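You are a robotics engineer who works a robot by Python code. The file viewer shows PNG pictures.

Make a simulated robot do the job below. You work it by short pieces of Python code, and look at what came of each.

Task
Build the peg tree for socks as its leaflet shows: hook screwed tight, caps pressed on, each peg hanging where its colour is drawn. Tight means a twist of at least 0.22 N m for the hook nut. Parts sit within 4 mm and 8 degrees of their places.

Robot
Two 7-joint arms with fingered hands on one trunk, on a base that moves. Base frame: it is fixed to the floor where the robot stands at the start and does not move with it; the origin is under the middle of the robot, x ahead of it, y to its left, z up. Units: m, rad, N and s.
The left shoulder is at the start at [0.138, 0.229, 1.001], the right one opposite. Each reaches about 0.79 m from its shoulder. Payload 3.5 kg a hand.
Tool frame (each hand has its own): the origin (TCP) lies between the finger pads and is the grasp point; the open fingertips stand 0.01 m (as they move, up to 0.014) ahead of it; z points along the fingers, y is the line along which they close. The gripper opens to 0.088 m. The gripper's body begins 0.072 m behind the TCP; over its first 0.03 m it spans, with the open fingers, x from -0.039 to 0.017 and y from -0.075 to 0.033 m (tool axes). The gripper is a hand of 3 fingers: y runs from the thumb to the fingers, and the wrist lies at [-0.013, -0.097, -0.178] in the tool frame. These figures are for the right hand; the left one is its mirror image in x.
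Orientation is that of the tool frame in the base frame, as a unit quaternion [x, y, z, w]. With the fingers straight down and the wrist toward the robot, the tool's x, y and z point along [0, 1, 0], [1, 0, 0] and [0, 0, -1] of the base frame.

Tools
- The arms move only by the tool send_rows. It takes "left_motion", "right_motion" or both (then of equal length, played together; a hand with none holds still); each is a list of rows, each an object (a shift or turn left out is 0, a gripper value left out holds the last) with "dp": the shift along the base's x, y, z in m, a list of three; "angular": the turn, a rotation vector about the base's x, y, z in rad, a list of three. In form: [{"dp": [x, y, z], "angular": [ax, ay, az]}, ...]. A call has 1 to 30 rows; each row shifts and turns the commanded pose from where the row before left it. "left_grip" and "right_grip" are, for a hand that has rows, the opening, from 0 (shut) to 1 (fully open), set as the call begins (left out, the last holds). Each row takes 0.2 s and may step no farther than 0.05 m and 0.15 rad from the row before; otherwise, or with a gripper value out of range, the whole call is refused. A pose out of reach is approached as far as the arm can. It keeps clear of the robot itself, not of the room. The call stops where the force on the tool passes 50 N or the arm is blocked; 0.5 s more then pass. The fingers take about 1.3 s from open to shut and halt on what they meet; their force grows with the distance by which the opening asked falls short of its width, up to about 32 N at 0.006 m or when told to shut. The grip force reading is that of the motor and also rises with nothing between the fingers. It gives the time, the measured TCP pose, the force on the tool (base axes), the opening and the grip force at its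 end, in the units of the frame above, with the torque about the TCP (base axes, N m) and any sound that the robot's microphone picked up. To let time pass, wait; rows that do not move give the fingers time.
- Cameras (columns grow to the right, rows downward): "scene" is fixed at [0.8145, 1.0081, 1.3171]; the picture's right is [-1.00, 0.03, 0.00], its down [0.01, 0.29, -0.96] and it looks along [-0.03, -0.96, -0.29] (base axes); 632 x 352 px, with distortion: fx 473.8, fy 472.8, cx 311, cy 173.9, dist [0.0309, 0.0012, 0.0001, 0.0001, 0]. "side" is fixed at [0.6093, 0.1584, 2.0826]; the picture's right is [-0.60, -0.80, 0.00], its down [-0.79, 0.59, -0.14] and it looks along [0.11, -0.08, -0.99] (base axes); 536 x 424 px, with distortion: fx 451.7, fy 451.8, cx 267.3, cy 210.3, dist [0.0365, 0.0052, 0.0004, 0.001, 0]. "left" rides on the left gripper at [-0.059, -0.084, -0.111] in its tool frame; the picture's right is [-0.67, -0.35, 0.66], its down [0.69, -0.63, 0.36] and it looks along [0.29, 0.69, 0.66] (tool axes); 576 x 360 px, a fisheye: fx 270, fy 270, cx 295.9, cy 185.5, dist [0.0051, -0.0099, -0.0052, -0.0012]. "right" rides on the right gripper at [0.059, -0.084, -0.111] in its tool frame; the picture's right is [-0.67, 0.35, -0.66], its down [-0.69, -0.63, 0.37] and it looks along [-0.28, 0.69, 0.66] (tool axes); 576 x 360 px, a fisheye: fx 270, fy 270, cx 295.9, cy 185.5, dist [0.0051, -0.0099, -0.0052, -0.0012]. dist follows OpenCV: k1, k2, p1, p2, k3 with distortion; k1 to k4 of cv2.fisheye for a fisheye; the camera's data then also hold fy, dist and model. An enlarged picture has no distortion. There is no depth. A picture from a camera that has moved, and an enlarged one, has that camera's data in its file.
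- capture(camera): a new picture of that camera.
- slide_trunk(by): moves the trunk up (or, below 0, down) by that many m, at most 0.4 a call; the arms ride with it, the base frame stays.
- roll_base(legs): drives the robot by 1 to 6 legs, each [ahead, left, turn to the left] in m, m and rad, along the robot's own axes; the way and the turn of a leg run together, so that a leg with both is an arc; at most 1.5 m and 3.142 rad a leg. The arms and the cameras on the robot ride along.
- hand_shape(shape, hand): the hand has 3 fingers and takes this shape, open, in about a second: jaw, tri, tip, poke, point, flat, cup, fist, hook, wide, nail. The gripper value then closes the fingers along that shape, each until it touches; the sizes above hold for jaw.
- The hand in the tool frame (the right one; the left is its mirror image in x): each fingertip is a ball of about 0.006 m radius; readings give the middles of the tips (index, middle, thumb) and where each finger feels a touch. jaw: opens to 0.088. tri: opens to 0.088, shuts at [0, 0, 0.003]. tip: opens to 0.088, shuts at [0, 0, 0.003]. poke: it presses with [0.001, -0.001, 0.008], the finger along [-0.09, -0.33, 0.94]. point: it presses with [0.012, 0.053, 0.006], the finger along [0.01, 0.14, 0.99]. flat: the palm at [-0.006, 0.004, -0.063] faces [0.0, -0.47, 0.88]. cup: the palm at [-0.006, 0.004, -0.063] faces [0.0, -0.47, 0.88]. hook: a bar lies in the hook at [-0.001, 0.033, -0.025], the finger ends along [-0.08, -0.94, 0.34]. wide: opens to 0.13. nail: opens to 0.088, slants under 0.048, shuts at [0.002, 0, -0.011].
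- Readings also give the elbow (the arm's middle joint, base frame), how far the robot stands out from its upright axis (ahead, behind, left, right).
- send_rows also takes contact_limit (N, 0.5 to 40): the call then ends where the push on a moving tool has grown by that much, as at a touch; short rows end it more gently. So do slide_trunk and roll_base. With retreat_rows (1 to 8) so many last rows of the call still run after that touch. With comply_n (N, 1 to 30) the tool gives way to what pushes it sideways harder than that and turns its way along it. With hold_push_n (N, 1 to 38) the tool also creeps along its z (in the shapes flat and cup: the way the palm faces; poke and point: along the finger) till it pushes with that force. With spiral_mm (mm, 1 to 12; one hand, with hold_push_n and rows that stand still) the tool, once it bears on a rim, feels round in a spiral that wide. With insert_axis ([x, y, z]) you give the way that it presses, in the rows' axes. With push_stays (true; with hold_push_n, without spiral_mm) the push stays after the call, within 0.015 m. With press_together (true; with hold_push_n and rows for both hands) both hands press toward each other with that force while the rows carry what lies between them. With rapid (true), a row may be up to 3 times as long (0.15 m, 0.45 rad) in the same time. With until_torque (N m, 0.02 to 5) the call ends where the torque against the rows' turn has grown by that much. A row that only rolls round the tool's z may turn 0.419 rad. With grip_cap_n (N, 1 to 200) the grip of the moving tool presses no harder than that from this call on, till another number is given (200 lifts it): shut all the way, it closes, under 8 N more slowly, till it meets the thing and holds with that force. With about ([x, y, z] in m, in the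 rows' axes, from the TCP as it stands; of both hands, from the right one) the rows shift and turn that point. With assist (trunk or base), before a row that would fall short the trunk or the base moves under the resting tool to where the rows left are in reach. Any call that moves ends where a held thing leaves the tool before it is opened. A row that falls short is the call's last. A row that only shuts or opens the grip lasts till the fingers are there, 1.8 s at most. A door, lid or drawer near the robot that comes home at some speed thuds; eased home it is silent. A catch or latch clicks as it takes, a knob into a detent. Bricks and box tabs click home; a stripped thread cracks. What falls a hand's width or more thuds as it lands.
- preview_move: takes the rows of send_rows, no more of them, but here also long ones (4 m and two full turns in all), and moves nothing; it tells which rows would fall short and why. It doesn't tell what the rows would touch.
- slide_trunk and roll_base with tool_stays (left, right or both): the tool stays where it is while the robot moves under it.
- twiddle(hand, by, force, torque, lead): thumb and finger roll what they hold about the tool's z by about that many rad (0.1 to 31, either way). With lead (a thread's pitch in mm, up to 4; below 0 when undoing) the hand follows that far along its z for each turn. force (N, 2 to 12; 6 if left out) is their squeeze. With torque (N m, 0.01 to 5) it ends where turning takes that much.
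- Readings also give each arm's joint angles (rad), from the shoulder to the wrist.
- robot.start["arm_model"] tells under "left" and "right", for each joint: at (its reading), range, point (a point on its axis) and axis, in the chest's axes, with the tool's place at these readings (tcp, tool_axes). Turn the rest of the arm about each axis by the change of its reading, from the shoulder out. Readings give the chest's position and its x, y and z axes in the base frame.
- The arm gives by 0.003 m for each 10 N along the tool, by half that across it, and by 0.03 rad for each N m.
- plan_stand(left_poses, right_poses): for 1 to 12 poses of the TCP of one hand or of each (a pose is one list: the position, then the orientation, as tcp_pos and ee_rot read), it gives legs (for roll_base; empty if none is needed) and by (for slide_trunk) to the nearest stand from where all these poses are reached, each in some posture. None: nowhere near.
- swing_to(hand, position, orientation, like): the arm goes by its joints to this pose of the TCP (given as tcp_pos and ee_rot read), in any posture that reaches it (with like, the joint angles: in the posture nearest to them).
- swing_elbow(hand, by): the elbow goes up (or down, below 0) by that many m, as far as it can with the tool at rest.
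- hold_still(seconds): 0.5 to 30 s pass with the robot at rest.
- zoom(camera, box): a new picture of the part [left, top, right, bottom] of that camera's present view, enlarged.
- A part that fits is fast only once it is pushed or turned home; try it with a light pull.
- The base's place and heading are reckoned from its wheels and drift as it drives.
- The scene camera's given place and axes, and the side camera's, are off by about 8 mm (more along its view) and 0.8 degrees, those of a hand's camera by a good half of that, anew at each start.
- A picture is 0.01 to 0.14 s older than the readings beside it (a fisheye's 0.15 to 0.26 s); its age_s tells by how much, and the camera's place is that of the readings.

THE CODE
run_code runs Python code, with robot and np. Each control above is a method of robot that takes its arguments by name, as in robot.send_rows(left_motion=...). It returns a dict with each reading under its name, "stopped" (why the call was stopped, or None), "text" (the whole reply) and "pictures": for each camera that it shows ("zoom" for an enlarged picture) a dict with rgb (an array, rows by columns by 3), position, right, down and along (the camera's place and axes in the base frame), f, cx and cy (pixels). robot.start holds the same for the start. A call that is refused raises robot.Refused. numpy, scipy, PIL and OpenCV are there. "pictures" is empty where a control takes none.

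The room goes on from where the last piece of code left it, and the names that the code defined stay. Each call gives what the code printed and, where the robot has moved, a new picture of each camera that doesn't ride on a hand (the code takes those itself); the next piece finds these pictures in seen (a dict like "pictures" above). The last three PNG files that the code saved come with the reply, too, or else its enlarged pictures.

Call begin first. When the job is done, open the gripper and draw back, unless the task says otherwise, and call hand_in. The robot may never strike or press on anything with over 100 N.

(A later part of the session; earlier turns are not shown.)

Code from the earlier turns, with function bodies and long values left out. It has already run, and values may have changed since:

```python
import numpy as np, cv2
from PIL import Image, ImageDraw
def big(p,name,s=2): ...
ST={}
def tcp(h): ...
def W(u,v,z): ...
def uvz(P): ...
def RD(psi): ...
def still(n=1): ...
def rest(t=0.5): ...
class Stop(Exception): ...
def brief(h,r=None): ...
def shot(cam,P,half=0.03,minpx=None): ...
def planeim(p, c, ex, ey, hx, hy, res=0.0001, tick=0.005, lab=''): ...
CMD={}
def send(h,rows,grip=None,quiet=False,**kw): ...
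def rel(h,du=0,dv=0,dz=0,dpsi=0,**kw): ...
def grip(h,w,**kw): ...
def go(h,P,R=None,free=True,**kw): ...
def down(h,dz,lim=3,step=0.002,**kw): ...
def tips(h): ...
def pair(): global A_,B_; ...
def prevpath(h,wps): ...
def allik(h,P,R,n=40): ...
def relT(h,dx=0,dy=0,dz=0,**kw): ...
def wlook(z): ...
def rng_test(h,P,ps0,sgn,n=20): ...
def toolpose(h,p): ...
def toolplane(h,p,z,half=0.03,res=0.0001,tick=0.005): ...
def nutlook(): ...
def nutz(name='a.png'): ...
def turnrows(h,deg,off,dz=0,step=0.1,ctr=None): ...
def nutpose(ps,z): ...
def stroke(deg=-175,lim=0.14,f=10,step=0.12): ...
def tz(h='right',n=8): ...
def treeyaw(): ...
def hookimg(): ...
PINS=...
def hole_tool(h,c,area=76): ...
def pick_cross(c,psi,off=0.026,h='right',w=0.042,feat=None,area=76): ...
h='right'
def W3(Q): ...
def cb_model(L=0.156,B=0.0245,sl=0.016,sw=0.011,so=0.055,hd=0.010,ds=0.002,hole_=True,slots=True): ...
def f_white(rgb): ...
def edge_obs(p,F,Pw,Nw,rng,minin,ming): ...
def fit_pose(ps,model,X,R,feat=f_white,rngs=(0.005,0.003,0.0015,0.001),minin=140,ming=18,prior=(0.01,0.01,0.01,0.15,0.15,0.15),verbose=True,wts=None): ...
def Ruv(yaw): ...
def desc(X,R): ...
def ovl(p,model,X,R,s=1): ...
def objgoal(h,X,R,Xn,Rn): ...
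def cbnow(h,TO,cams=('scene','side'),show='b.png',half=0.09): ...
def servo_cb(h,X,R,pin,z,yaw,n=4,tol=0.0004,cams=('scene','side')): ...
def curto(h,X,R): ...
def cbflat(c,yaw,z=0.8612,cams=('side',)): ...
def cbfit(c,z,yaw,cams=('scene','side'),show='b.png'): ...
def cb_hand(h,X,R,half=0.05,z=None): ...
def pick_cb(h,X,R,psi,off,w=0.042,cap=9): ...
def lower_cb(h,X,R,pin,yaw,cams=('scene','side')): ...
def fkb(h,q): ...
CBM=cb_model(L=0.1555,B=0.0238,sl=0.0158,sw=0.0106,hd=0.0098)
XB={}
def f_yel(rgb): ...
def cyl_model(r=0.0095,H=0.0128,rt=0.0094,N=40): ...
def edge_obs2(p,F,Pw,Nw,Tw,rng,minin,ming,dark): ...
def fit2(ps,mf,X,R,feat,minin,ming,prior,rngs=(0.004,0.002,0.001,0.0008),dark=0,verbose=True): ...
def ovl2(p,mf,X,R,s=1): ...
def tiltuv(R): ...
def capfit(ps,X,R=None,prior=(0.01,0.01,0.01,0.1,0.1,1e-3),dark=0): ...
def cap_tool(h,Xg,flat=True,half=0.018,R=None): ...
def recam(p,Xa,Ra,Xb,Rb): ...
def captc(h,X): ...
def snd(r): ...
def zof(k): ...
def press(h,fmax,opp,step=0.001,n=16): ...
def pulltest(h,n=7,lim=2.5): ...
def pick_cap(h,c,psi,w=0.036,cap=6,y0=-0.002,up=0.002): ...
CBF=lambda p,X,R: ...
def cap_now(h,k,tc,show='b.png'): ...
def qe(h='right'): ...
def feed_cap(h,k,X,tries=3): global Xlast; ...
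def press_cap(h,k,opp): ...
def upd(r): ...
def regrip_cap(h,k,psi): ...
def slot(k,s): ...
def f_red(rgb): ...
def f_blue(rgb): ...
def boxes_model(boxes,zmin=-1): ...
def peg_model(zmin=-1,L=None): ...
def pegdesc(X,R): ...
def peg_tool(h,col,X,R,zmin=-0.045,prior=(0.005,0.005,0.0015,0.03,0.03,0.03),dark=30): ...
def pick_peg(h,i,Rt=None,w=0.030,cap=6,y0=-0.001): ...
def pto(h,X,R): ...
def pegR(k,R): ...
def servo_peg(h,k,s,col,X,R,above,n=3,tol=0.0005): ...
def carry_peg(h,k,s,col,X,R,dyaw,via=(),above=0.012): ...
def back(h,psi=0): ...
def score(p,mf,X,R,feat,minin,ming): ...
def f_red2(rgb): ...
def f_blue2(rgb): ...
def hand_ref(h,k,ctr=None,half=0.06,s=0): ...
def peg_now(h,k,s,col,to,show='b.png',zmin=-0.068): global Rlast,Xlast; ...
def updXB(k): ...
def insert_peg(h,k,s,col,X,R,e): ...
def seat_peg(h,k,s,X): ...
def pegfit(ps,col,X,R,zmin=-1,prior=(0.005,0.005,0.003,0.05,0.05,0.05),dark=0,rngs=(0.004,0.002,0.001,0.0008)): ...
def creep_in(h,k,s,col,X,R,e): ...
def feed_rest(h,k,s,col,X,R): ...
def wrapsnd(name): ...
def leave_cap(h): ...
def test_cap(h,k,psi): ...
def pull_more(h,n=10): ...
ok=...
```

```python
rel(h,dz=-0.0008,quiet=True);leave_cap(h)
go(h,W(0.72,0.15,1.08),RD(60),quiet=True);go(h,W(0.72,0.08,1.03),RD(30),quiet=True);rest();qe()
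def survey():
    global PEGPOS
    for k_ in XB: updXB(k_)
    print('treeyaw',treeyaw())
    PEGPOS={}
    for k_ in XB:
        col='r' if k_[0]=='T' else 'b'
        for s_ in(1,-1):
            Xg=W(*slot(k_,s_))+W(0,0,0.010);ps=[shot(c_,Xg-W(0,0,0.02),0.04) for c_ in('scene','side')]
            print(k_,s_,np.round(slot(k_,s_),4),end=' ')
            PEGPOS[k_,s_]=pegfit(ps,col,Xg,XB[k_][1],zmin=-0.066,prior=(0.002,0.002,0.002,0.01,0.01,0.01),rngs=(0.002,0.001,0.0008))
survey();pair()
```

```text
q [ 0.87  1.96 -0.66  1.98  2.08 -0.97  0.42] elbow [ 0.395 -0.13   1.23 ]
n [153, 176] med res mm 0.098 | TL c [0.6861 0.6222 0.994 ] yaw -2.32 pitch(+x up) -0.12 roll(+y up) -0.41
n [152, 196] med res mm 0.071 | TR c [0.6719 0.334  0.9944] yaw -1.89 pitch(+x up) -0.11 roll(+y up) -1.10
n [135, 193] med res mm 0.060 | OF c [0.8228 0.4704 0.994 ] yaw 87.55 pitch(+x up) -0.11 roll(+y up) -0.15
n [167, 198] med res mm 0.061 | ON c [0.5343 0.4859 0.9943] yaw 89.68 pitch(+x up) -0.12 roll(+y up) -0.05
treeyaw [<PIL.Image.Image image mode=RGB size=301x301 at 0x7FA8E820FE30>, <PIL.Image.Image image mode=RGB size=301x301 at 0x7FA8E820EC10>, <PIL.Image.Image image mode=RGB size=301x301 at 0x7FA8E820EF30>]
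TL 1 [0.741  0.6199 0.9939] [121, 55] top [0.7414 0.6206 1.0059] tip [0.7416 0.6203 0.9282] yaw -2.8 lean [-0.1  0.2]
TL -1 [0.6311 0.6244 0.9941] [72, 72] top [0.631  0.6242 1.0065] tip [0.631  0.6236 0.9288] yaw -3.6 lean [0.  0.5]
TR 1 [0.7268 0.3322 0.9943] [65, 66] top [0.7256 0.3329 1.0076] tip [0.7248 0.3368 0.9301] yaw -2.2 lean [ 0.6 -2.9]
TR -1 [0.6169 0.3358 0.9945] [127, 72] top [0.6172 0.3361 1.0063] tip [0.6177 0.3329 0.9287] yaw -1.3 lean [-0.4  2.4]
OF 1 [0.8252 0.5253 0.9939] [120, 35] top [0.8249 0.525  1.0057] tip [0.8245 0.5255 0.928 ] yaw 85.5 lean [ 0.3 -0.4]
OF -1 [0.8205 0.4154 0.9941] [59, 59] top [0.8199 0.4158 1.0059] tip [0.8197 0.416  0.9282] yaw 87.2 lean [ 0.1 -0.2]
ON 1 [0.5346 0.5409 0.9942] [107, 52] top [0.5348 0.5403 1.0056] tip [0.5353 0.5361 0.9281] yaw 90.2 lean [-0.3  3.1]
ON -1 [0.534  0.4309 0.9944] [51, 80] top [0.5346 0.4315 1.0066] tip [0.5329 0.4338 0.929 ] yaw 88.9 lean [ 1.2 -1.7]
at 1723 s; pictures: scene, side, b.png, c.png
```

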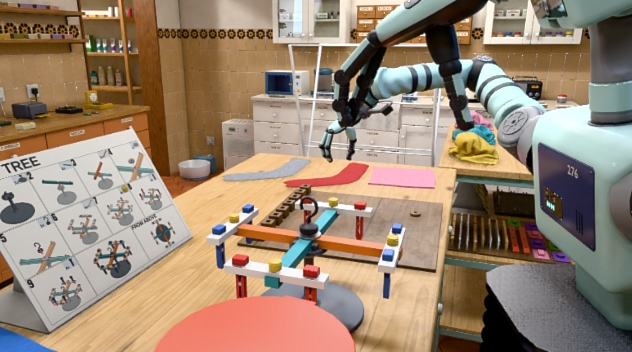

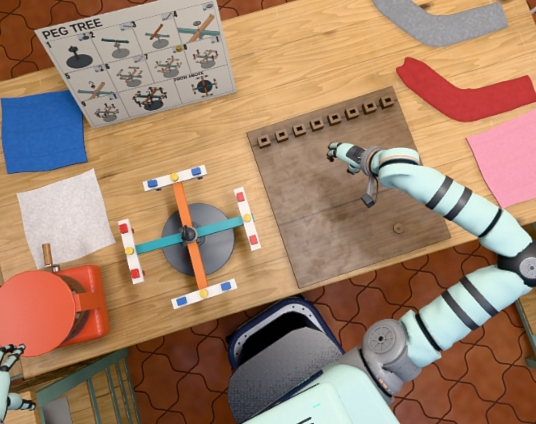

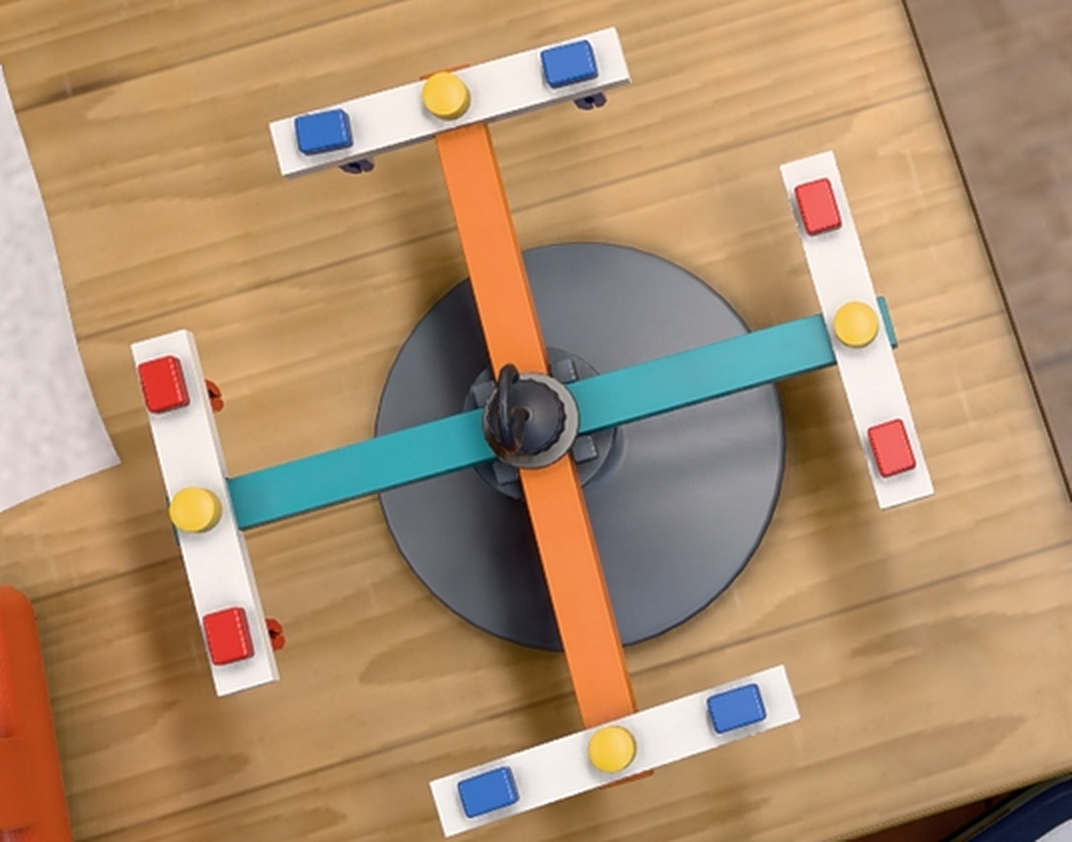

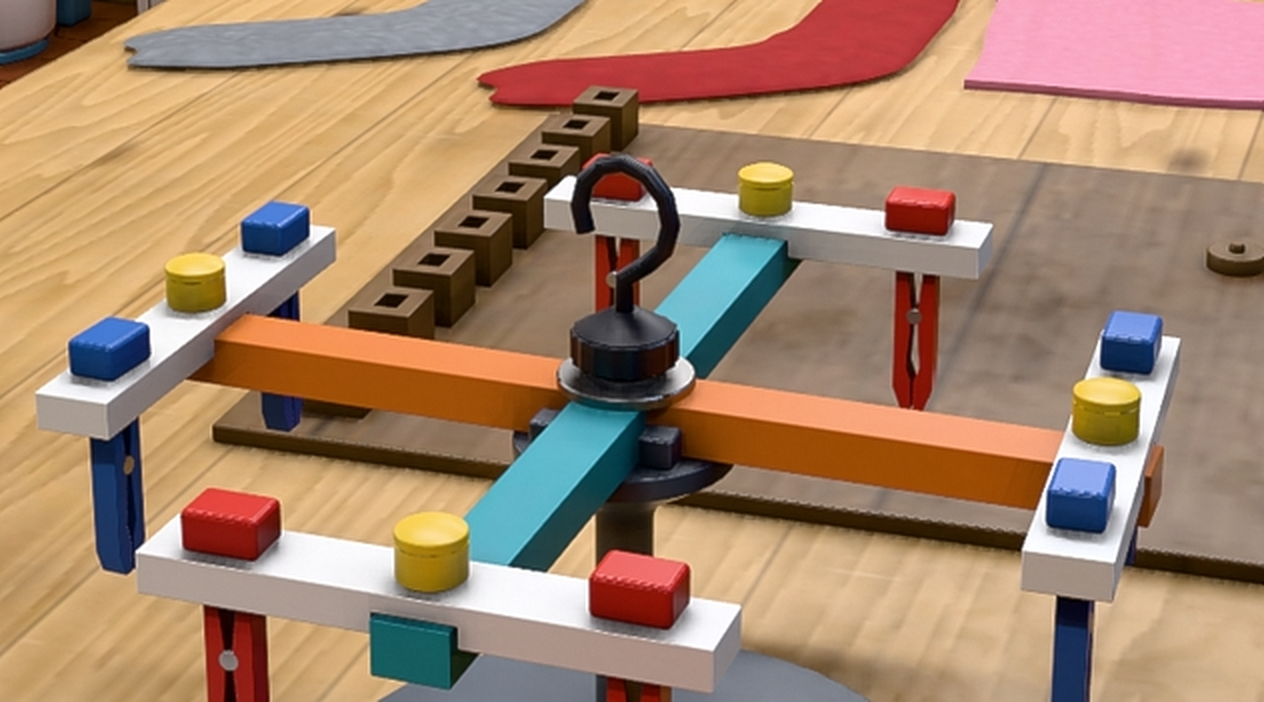

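```python
import inspect
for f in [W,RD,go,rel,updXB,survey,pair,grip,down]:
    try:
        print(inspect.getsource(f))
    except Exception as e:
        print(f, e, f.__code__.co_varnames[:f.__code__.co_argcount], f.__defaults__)
print(XB)
pair()
```

```text
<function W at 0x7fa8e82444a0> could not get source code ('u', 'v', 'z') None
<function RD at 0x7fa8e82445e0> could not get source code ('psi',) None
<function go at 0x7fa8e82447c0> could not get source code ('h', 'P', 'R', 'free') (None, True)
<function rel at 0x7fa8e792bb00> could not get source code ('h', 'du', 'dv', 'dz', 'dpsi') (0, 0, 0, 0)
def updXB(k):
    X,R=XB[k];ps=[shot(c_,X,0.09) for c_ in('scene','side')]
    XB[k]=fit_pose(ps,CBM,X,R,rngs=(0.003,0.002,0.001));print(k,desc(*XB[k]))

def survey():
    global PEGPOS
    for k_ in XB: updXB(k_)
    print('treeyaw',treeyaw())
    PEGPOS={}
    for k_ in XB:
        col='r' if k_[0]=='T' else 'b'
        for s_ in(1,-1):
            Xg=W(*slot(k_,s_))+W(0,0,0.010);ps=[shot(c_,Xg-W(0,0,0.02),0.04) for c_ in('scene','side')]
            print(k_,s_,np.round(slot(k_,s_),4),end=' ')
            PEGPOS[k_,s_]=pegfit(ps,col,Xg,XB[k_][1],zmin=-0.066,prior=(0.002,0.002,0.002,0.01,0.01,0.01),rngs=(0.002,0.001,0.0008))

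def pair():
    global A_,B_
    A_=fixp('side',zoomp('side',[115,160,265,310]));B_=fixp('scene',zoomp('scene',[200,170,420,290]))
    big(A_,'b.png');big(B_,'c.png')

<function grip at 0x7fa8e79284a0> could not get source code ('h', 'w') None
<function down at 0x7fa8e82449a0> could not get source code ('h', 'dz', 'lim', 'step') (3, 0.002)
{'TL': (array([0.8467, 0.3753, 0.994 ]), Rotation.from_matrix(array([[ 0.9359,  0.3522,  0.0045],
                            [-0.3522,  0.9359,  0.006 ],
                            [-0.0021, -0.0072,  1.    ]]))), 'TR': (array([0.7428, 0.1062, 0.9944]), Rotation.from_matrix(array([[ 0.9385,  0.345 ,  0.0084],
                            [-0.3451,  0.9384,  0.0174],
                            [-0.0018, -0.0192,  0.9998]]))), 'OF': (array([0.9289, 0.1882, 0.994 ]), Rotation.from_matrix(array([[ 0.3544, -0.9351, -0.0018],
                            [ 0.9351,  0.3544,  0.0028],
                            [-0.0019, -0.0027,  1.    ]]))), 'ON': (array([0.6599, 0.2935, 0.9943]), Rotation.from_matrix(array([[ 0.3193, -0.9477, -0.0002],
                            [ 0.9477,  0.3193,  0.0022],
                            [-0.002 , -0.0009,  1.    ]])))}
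at 1723 s; pictures: b.png, c.png
```

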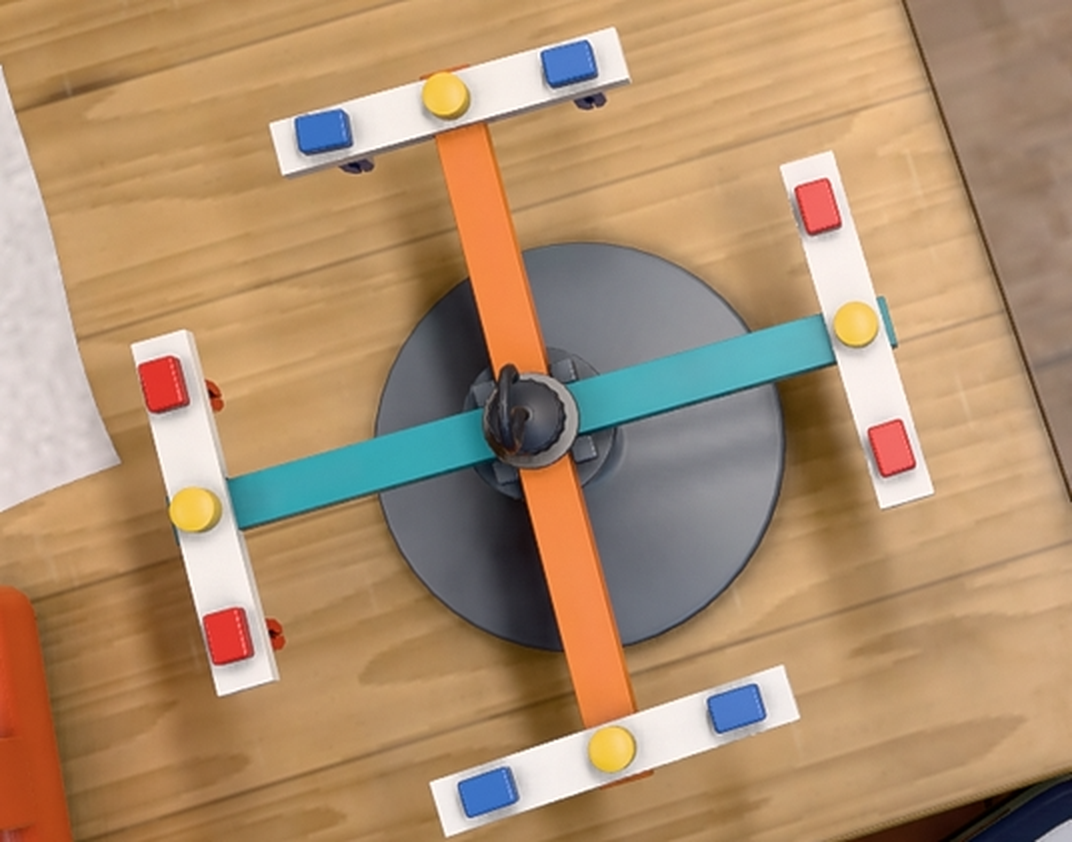

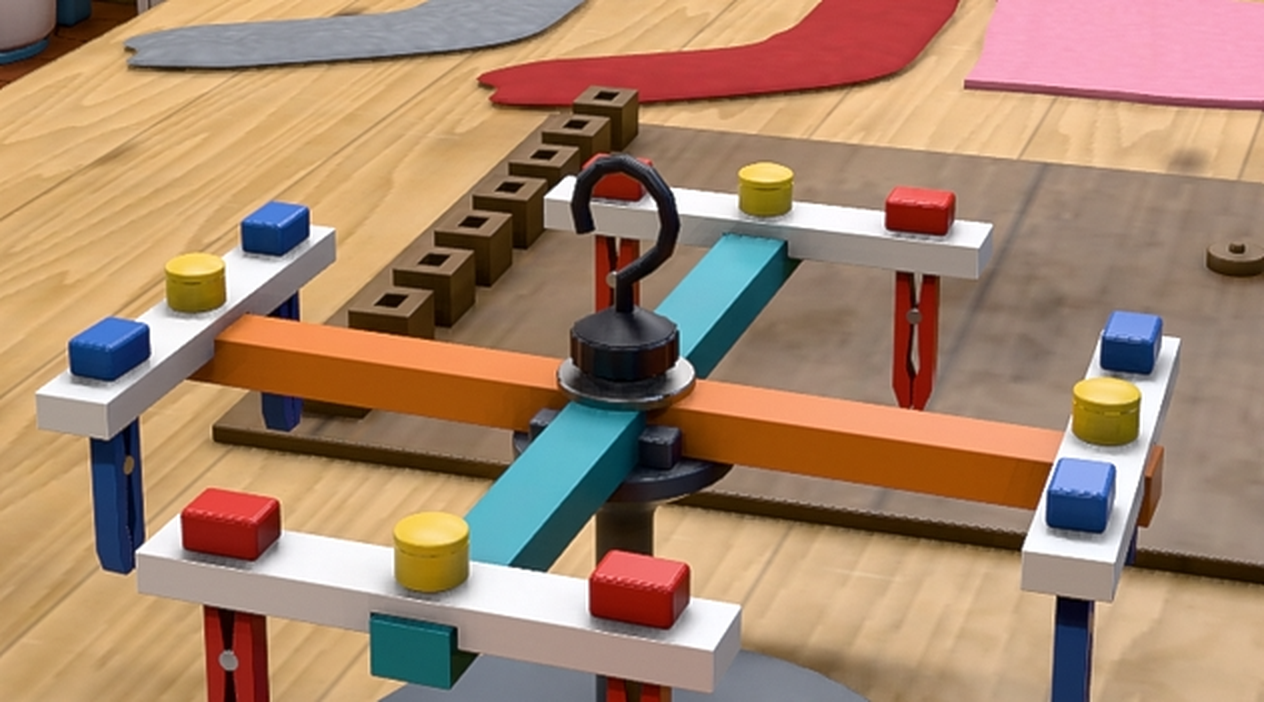

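```python
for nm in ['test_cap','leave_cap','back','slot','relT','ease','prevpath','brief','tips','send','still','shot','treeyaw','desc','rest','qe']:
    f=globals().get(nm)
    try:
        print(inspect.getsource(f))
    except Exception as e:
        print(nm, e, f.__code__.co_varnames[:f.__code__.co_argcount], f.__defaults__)
try:
    print(type(CBM), np.array(CBM).shape if not isinstance(CBM,(list,tuple,dict)) else len(CBM))
    print(CBM if len(str(CBM))<1500 else str(CBM)[:1500])
except Exception as e: print(e)
```

```text
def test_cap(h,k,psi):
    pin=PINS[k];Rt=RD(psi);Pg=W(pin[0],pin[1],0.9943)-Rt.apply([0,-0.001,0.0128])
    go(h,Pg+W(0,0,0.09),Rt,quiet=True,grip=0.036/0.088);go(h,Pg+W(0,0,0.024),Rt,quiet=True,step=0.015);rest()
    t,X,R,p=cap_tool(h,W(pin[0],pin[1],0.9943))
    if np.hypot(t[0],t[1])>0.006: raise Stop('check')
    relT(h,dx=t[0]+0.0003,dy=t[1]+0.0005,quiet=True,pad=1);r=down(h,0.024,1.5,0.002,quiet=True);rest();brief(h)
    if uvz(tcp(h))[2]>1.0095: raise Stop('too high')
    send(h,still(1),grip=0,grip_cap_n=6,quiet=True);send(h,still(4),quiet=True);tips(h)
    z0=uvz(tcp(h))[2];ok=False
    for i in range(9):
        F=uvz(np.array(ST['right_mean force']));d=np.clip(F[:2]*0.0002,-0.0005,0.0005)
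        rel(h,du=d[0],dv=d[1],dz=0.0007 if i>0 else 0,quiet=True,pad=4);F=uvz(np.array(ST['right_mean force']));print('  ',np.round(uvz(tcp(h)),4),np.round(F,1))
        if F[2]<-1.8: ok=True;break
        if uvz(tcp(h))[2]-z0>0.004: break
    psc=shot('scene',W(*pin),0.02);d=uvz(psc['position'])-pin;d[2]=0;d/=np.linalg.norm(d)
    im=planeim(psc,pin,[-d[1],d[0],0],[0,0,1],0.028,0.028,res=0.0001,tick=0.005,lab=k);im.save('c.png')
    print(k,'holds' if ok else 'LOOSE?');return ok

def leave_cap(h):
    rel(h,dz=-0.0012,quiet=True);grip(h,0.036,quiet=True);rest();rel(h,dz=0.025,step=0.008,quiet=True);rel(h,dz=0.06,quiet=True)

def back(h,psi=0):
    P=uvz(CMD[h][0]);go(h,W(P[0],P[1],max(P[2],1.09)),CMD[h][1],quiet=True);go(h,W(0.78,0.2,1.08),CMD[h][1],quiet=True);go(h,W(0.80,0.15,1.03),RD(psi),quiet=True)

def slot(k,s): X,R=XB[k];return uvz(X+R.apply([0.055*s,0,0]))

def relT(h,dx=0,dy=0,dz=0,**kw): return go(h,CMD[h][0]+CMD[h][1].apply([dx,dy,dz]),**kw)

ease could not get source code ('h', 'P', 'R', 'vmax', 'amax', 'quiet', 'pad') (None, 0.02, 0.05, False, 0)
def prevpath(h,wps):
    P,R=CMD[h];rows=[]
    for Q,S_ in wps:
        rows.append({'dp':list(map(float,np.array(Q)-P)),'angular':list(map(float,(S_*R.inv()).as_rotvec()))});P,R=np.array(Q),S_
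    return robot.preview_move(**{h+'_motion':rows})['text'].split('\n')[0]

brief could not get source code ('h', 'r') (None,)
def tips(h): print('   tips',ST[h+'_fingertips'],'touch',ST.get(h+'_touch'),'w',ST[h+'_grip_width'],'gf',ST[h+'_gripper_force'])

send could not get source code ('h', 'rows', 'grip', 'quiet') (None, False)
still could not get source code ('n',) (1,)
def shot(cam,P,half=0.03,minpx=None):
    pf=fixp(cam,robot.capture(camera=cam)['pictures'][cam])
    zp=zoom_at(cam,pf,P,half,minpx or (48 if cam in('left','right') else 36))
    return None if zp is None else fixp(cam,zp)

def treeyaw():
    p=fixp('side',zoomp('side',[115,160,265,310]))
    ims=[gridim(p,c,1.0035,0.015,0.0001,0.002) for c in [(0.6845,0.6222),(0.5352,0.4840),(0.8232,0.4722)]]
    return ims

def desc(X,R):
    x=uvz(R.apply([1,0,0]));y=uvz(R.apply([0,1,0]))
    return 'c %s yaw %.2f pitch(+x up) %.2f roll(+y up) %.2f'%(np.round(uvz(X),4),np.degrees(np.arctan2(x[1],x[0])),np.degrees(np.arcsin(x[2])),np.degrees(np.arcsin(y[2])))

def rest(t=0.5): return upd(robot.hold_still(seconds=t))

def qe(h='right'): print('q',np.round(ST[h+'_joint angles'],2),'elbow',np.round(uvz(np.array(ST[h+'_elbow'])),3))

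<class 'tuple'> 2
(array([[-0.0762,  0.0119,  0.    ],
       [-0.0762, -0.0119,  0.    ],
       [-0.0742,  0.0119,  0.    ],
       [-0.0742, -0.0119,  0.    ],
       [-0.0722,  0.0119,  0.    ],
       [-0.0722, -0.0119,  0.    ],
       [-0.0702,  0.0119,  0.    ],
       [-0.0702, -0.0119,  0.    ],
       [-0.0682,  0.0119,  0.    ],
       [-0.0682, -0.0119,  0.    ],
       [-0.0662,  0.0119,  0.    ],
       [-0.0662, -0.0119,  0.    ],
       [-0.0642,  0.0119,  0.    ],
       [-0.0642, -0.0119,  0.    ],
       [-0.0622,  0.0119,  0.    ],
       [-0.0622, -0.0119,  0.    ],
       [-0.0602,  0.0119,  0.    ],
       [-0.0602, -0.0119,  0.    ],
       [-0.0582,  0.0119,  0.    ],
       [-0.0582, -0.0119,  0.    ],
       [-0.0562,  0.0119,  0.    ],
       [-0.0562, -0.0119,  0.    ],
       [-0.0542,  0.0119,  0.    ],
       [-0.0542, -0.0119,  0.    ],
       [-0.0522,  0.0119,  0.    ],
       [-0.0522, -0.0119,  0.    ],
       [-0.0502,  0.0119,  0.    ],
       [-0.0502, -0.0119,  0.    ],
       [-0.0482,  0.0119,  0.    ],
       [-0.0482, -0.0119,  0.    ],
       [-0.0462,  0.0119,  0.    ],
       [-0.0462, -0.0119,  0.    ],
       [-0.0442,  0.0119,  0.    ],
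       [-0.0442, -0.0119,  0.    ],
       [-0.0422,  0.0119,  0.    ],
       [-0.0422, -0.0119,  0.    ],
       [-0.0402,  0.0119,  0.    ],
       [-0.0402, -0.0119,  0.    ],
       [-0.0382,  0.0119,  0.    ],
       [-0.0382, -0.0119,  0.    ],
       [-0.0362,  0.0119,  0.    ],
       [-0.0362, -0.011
at 1723 s; pictures: none, as the robot has not moved
```

```python
h='right'
for psi in (0,5,10):
    wps=[(W(0.72,0.08,1.10),RD(30)),(W(0.60,0.35,1.10),RD(psi+5)),(W(0.537,0.545,1.10),RD(psi)),(W(0.537,0.545,0.991),RD(psi)),(W(0.548,0.545,0.991),RD(psi))]
    print(psi,prevpath(h,wps))
qe(); print(np.round(uvz(RD(0).apply([0,1,0])),3),np.round(uvz(RD(5).apply([0,1,0])),3))
tips(h)
```

```text
0 every row is in reach
5 every row is in reach
10 every row is in reach
q [ 0.87  1.96 -0.66  1.98  2.08 -0.97  0.42] elbow [ 0.395 -0.13   1.23 ]
[ 1. -0.  0.] [0.996 0.087 0.   ]
   tips [[0.0075, 0.0241, 0.0038], [-0.0071, 0.0236, 0.0037], [0.0002, -0.0255, 0.0028]] touch None w 0.0353 gf 0.0
at 1723 s; pictures: scene, side
```

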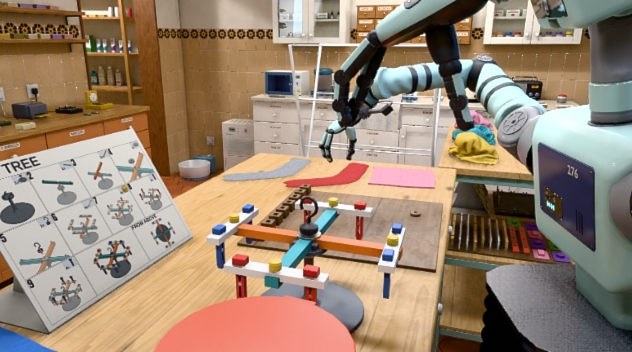

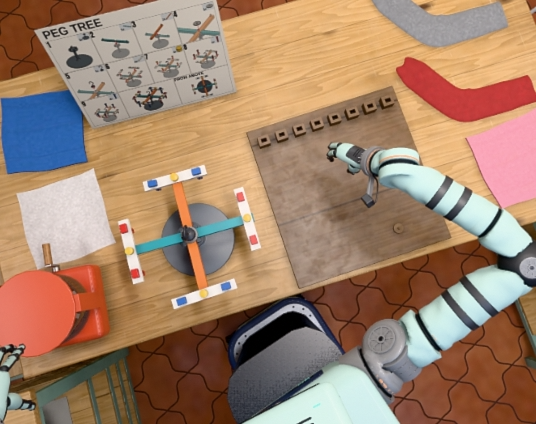

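```python
go(h,W(0.72,0.08,1.11),RD(30),quiet=True,grip=0.046/0.088)
go(h,W(0.60,0.35,1.11),RD(8),quiet=True);qe()
go(h,W(0.537,0.545,1.10),RD(0),quiet=True);qe()
go(h,W(0.537,0.545,1.035),RD(0),quiet=True,step=0.015);rest();brief(h);tips(h);qe()
p=shot('scene',W(0.535,0.545,1.01),0.06);big(p,'b.png')
p=shot('right',W(0.535,0.545,1.0),0.06);big(p,'c.png')
```

```text
q [ 1.95  1.09 -1.09  2.24  2.2  -2.17  2.42] elbow [0.567 0.044 1.252]
q [ 2.26  0.41 -1.33  1.71  2.26 -2.17  2.75] elbow [0.539 0.261 1.294]
right uvz [0.538  0.5438 1.035 ] psi 0.23 tilt 0.23 F [ 0.3 -0.1  0.2] T [-0.01  0.01  0.  ] w 0.0445 gf 0.1 stop: None
   tips [[0.0069, 0.0286, 0.0033], [-0.007, 0.0285, 0.0047], [-0.0002, -0.0302, 0.0026]] touch None w 0.0445 gf 0.1
q [ 2.15  0.37 -1.4   1.79  2.11 -2.11  2.82] elbow [0.553 0.268 1.26 ]
at 1732 s; pictures: scene, side, b.png, c.png
```

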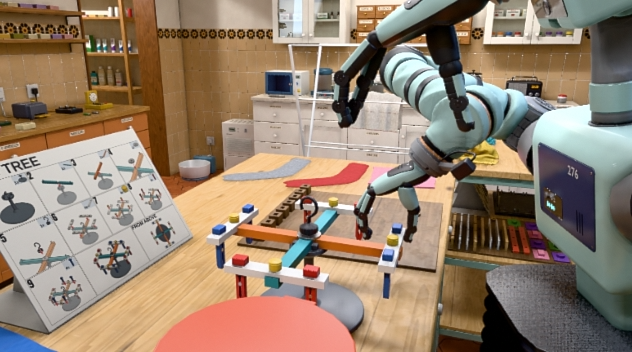

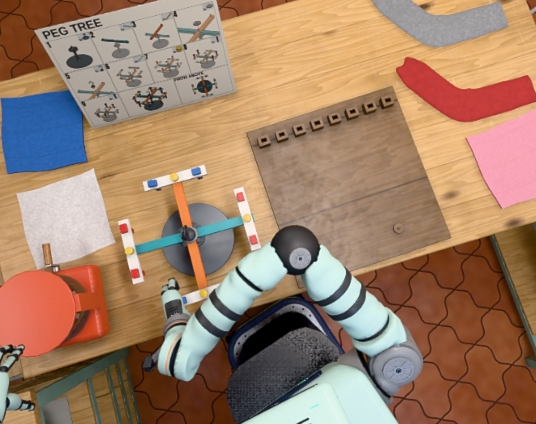

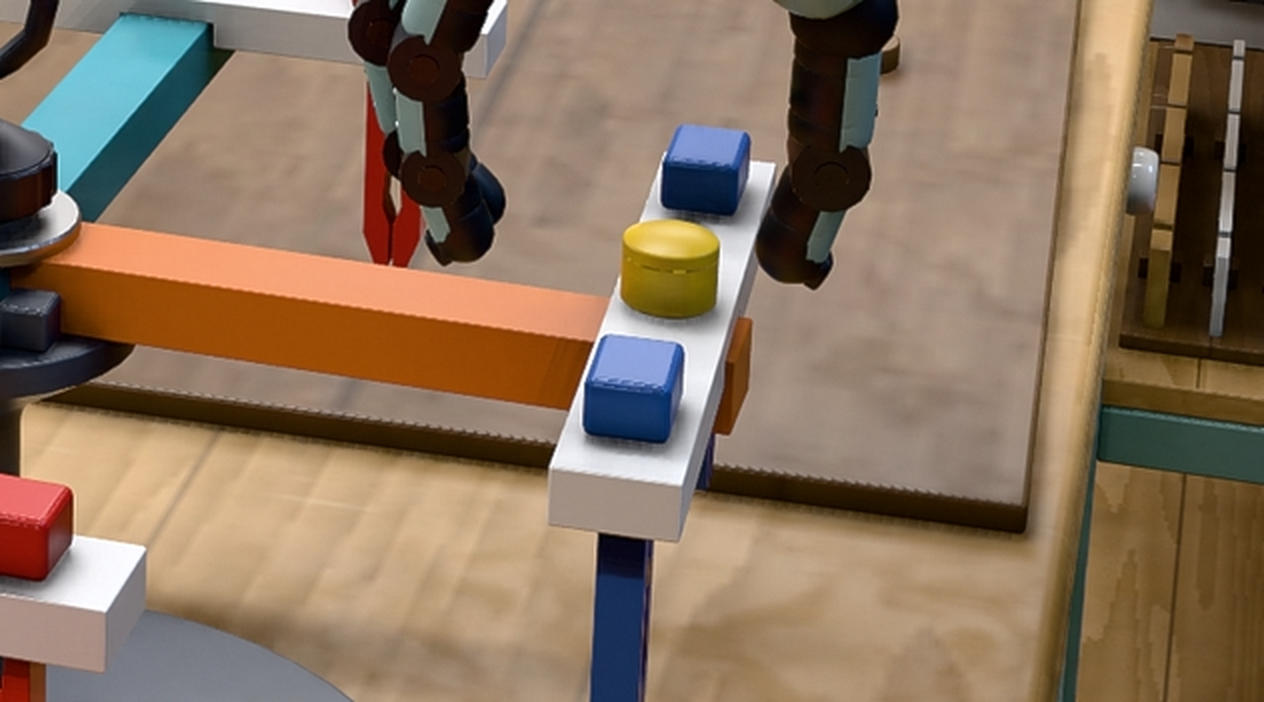

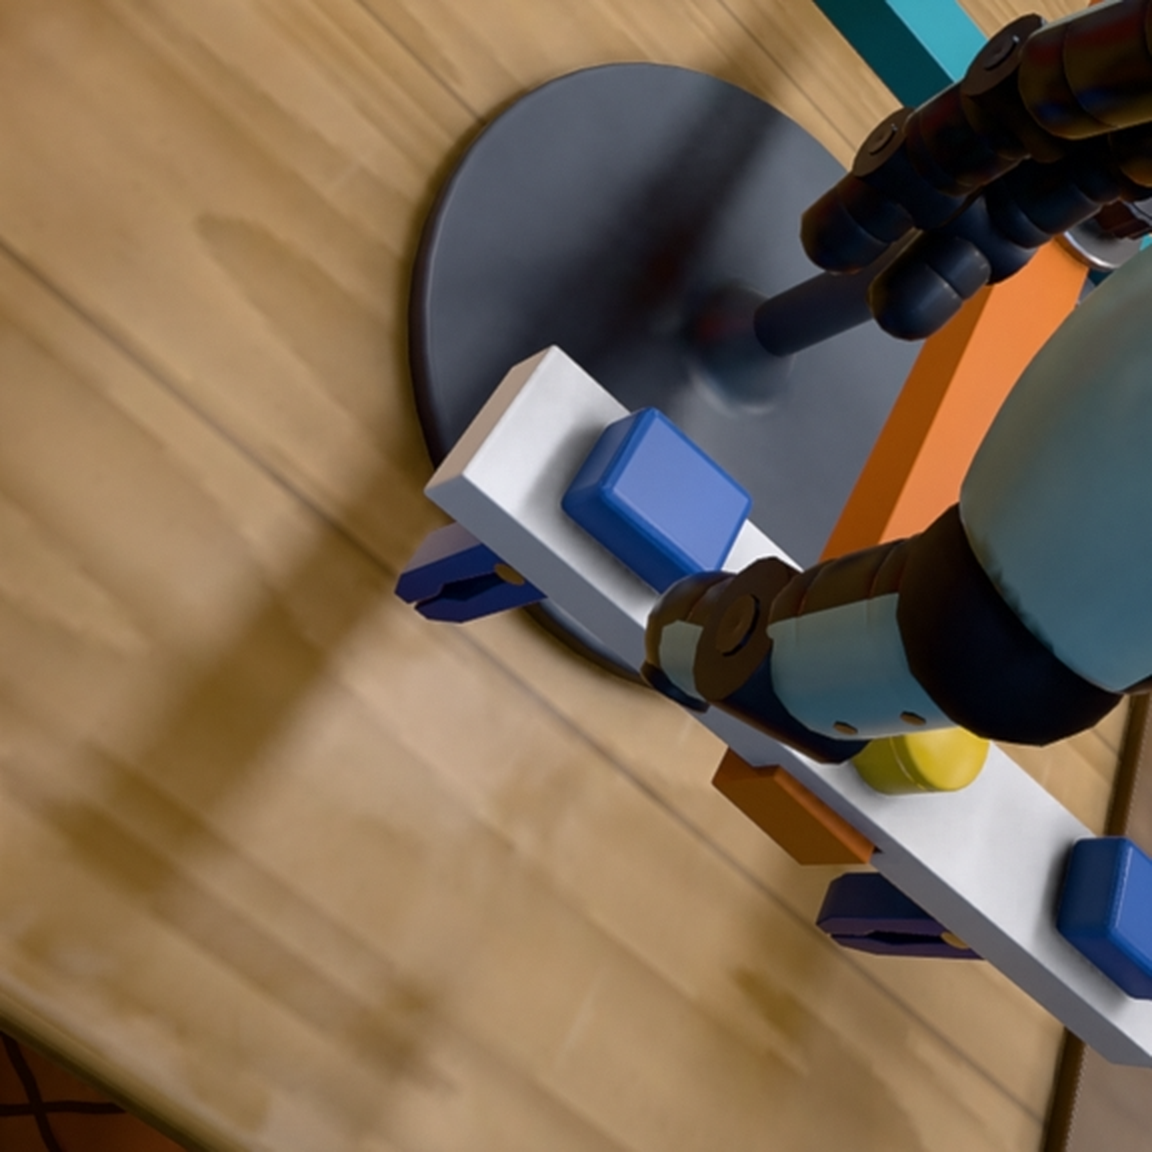

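```python
r=down(h,0.044,1.5,0.003,quiet=True);rest();brief(h)
def onfit():
    X,R=XB['ON'];ps=[shot('scene',X,0.09),shot('right',W(0.535,0.53,0.994),0.06)]
    X2,R2=fit_pose(ps,CBM,X,R,rngs=(0.003,0.002,0.001));print('   fit',desc(X2,R2));return ps
def endpic():
    psc=shot('scene',W(0.535,0.555,0.99),0.03)
    return planeim(psc,np.array([0.535,0.5615,0.99]),[-1,0,0],[0,0,1],0.03,0.015,res=0.0001,tick=0.005,lab='end')
ims=[endpic()]
if abs(uvz(tcp(h))[2]-0.991)<0.002:
    rel(h,du=0.004,step=0.002,quiet=True,contact_limit=1.0,pad=0);rest();brief(h)
    for i in range(3):
        rel(h,du=0.001,quiet=True,pad=4);F=uvz(np.array(ST['right_mean force']));print(np.round(uvz(tcp(h)),4),np.round(F,2),ST.get('right_touch'))
        if abs(F[0])>1.0: break
    ims.append(endpic())
from PIL import Image
Wd=max(i.width for i in ims);im=Image.new('RGB',(Wd,sum(i.height for i in ims)))
y=0
for i in ims: im.paste(i,(0,y));y+=i.height
im.save('c.png')
```

```text
right uvz [0.5379 0.5442 0.9932] psi 0.23 tilt 0.23 F [-0.  -0.5  0.6] T [ 0.02 -0.    0.05] w 0.0445 gf 0.1 stop: None
at 1736 s; pictures: scene, side, c.png
```

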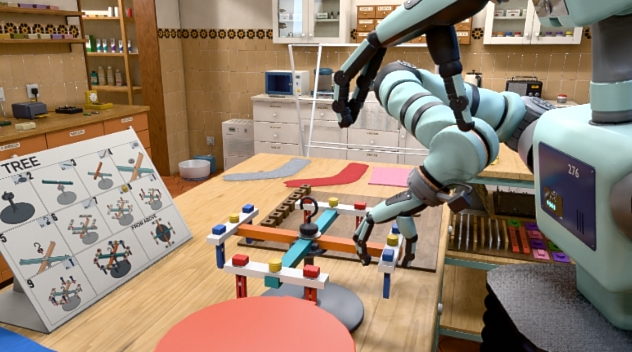

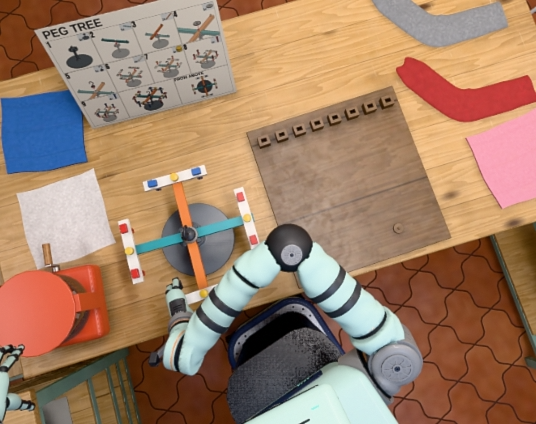

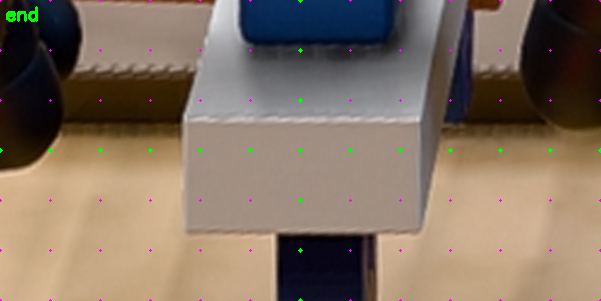

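```python
print(r['stopped']);print(r['text'][:900]);print(np.round(uvz(CMD[h][0]),4));qe()
p=shot('scene',W(0.535,0.545,1.0),0.05);big(p,'b.png')
```

```text
None
clock: 1735.0
left_tcp_pos: [0.722, 0.5948, 1.2498]
left_ee_rot: [0.81, 0.586, 0.003, 0.002]
left_force: [0.8, 0.2, -0.3]
left_ft_torque: [0.0, -0.01, 0.0]
left_grip_width: 0.0863
left_gripper_force: 0.0
left_shape: tri
left_fingertips: [[-0.0067, 0.0488, 0.0011], [0.0066, 0.0497, 0.0028], [0.0004, -0.0515, 0.0011]]
left_joint angles: [2.096, 1.778, -1.152, 1.798, 2.489, -1.876, 0.948]
left_elbow: [0.4439, 0.7733, 1.258]
right_tcp_pos: [0.6815, 0.3478, 0.9931]
right_ee_rot: [0.809, 0.587, -0.001, 0.002]
right_force: [-0.8, -0.1, 0.0]
right_ft_torque: [-0.01, 0.02, -0.01]
right_grip_width: 0.0445
right_gripper_force: 0.1
right_shape: tri
right_fingertips: [[0.0069, 0.0286, 0.0033], [-0.007, 0.0285, 0.0047], [-0.0002, -0.0302, 0.0026]]
right_joint angles: [2.063, 0.326, -1.443, 1.812, 2.002, -2.089, 2.861]
right_elbow: [0.6173, 0.0855, 1.2319]
right joints allow a turn about the tool's z o
[0.5374 0.5446 0.991 ]
q [ 2.06  0.33 -1.44  1.81  2.   -2.09  2.86] elbow [0.56  0.274 1.23 ]
at 1736 s; pictures: b.png
```

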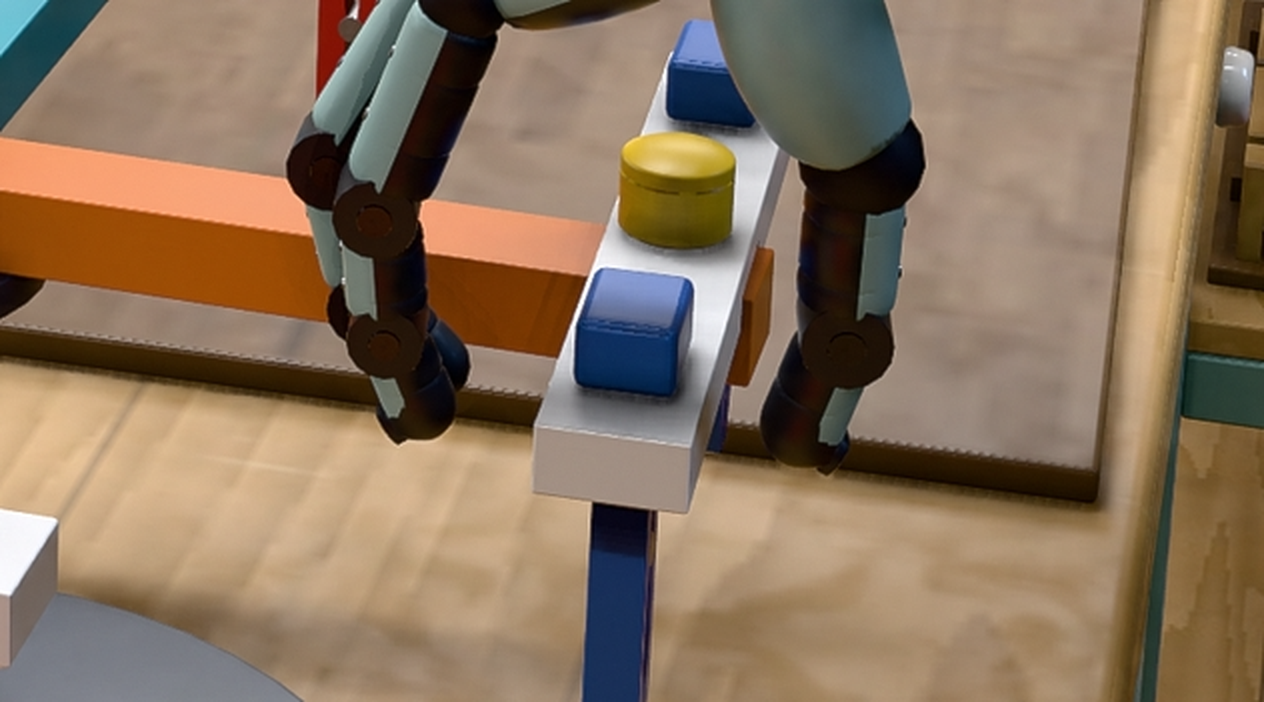

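```python
rel(h,dz=-0.002,quiet=True,pad=2);brief(h)
rel(h,du=0.005,step=0.002,quiet=True,contact_limit=1.2,pad=0);rest();brief(h)
def stack(ims):
    Wd=max(i.width for i in ims);im=Image.new('RGB',(Wd,sum(i.height for i in ims)));y=0
    for i in ims: im.paste(i,(0,y));y+=i.height
    im.save('c.png')
ims=[endpic()]
for i in range(3):
    rel(h,du=0.001,quiet=True,pad=4);F=uvz(np.array(ST['right_mean force']));print(np.round(uvz(tcp(h)),4),np.round(F,2),ST.get('right_touch'))
    ims.append(endpic())
    if abs(F[0])>1.0: break
stack(ims)
```

```text
right uvz [0.5387 0.5433 0.9896] psi 0.23 tilt 0.26 F [0.4 0.8 0.3] T [ 0.   -0.01  0.02] w 0.0445 gf 0.1 stop: None
right uvz [0.5429 0.5439 0.9899] psi 0.23 tilt 0.23 F [-0.2  0.  -0.2] T [0.   0.   0.02] w 0.0445 gf 0.0 stop: None
[0.5431 0.5439 0.9903] [ 0.16  0.06 -0.29] None
[0.5448 0.5451 0.9913] [0.07 0.1  0.1 ] None
[0.5463 0.5452 0.9897] [0.06 0.16 0.13] None
at 1741 s; pictures: scene, side, c.png
```

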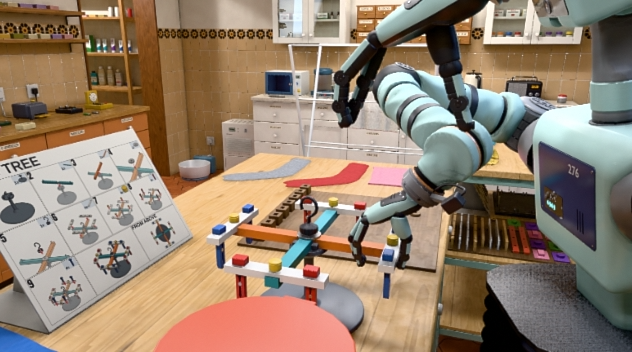

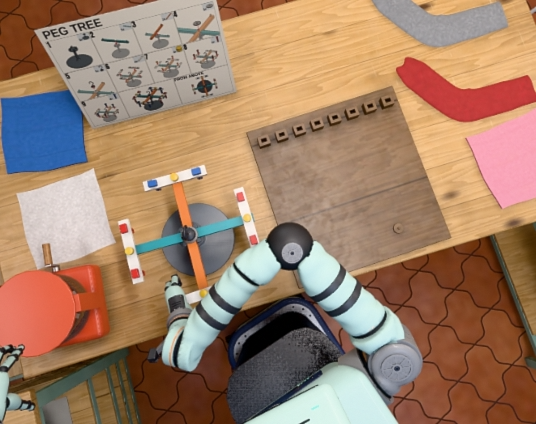

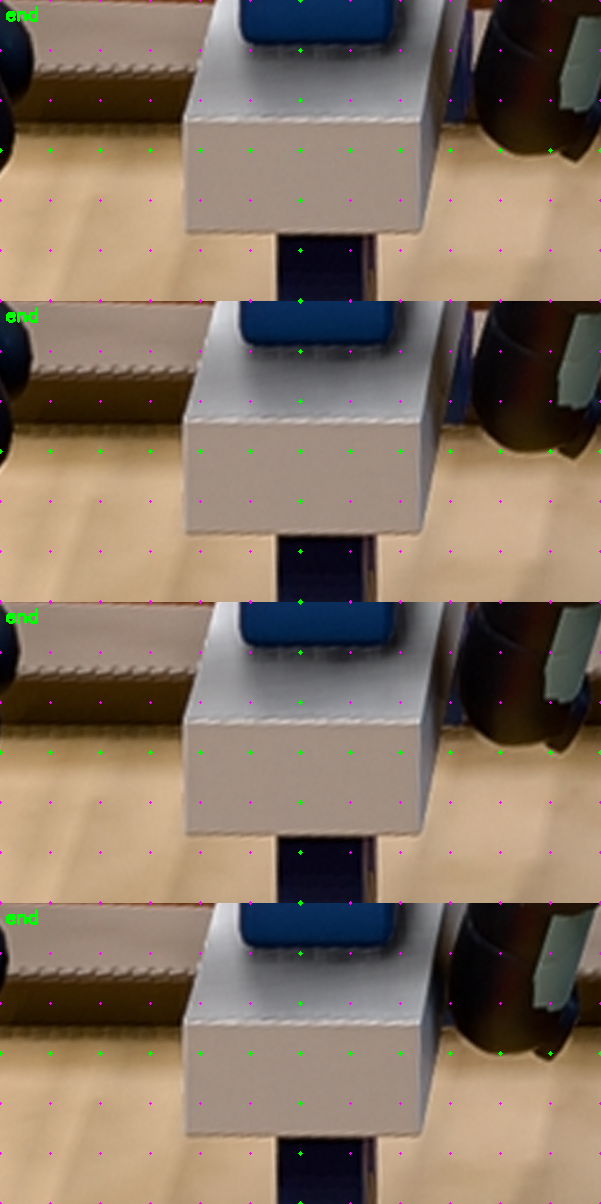

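```python
ims=[]
for i in range(3):
    rel(h,du=0.0008,quiet=True,pad=4);F=uvz(np.array(ST['right_mean force']));print(np.round(uvz(tcp(h)),4),np.round(F,2),ST.get('right_touch'))
    ims.append(endpic())
    if abs(F[0])>1.0: break
stack(ims)
```

```text
[0.5465 0.5439 0.9914] [-0.14 -0.28  0.23] None
[0.5468 0.5432 0.9908] [-0.11 -0.05 -0.27] None
[0.5483 0.5437 0.9899] [-0.25 -0.13  0.11] None
at 1744 s; pictures: scene, side, c.png
```

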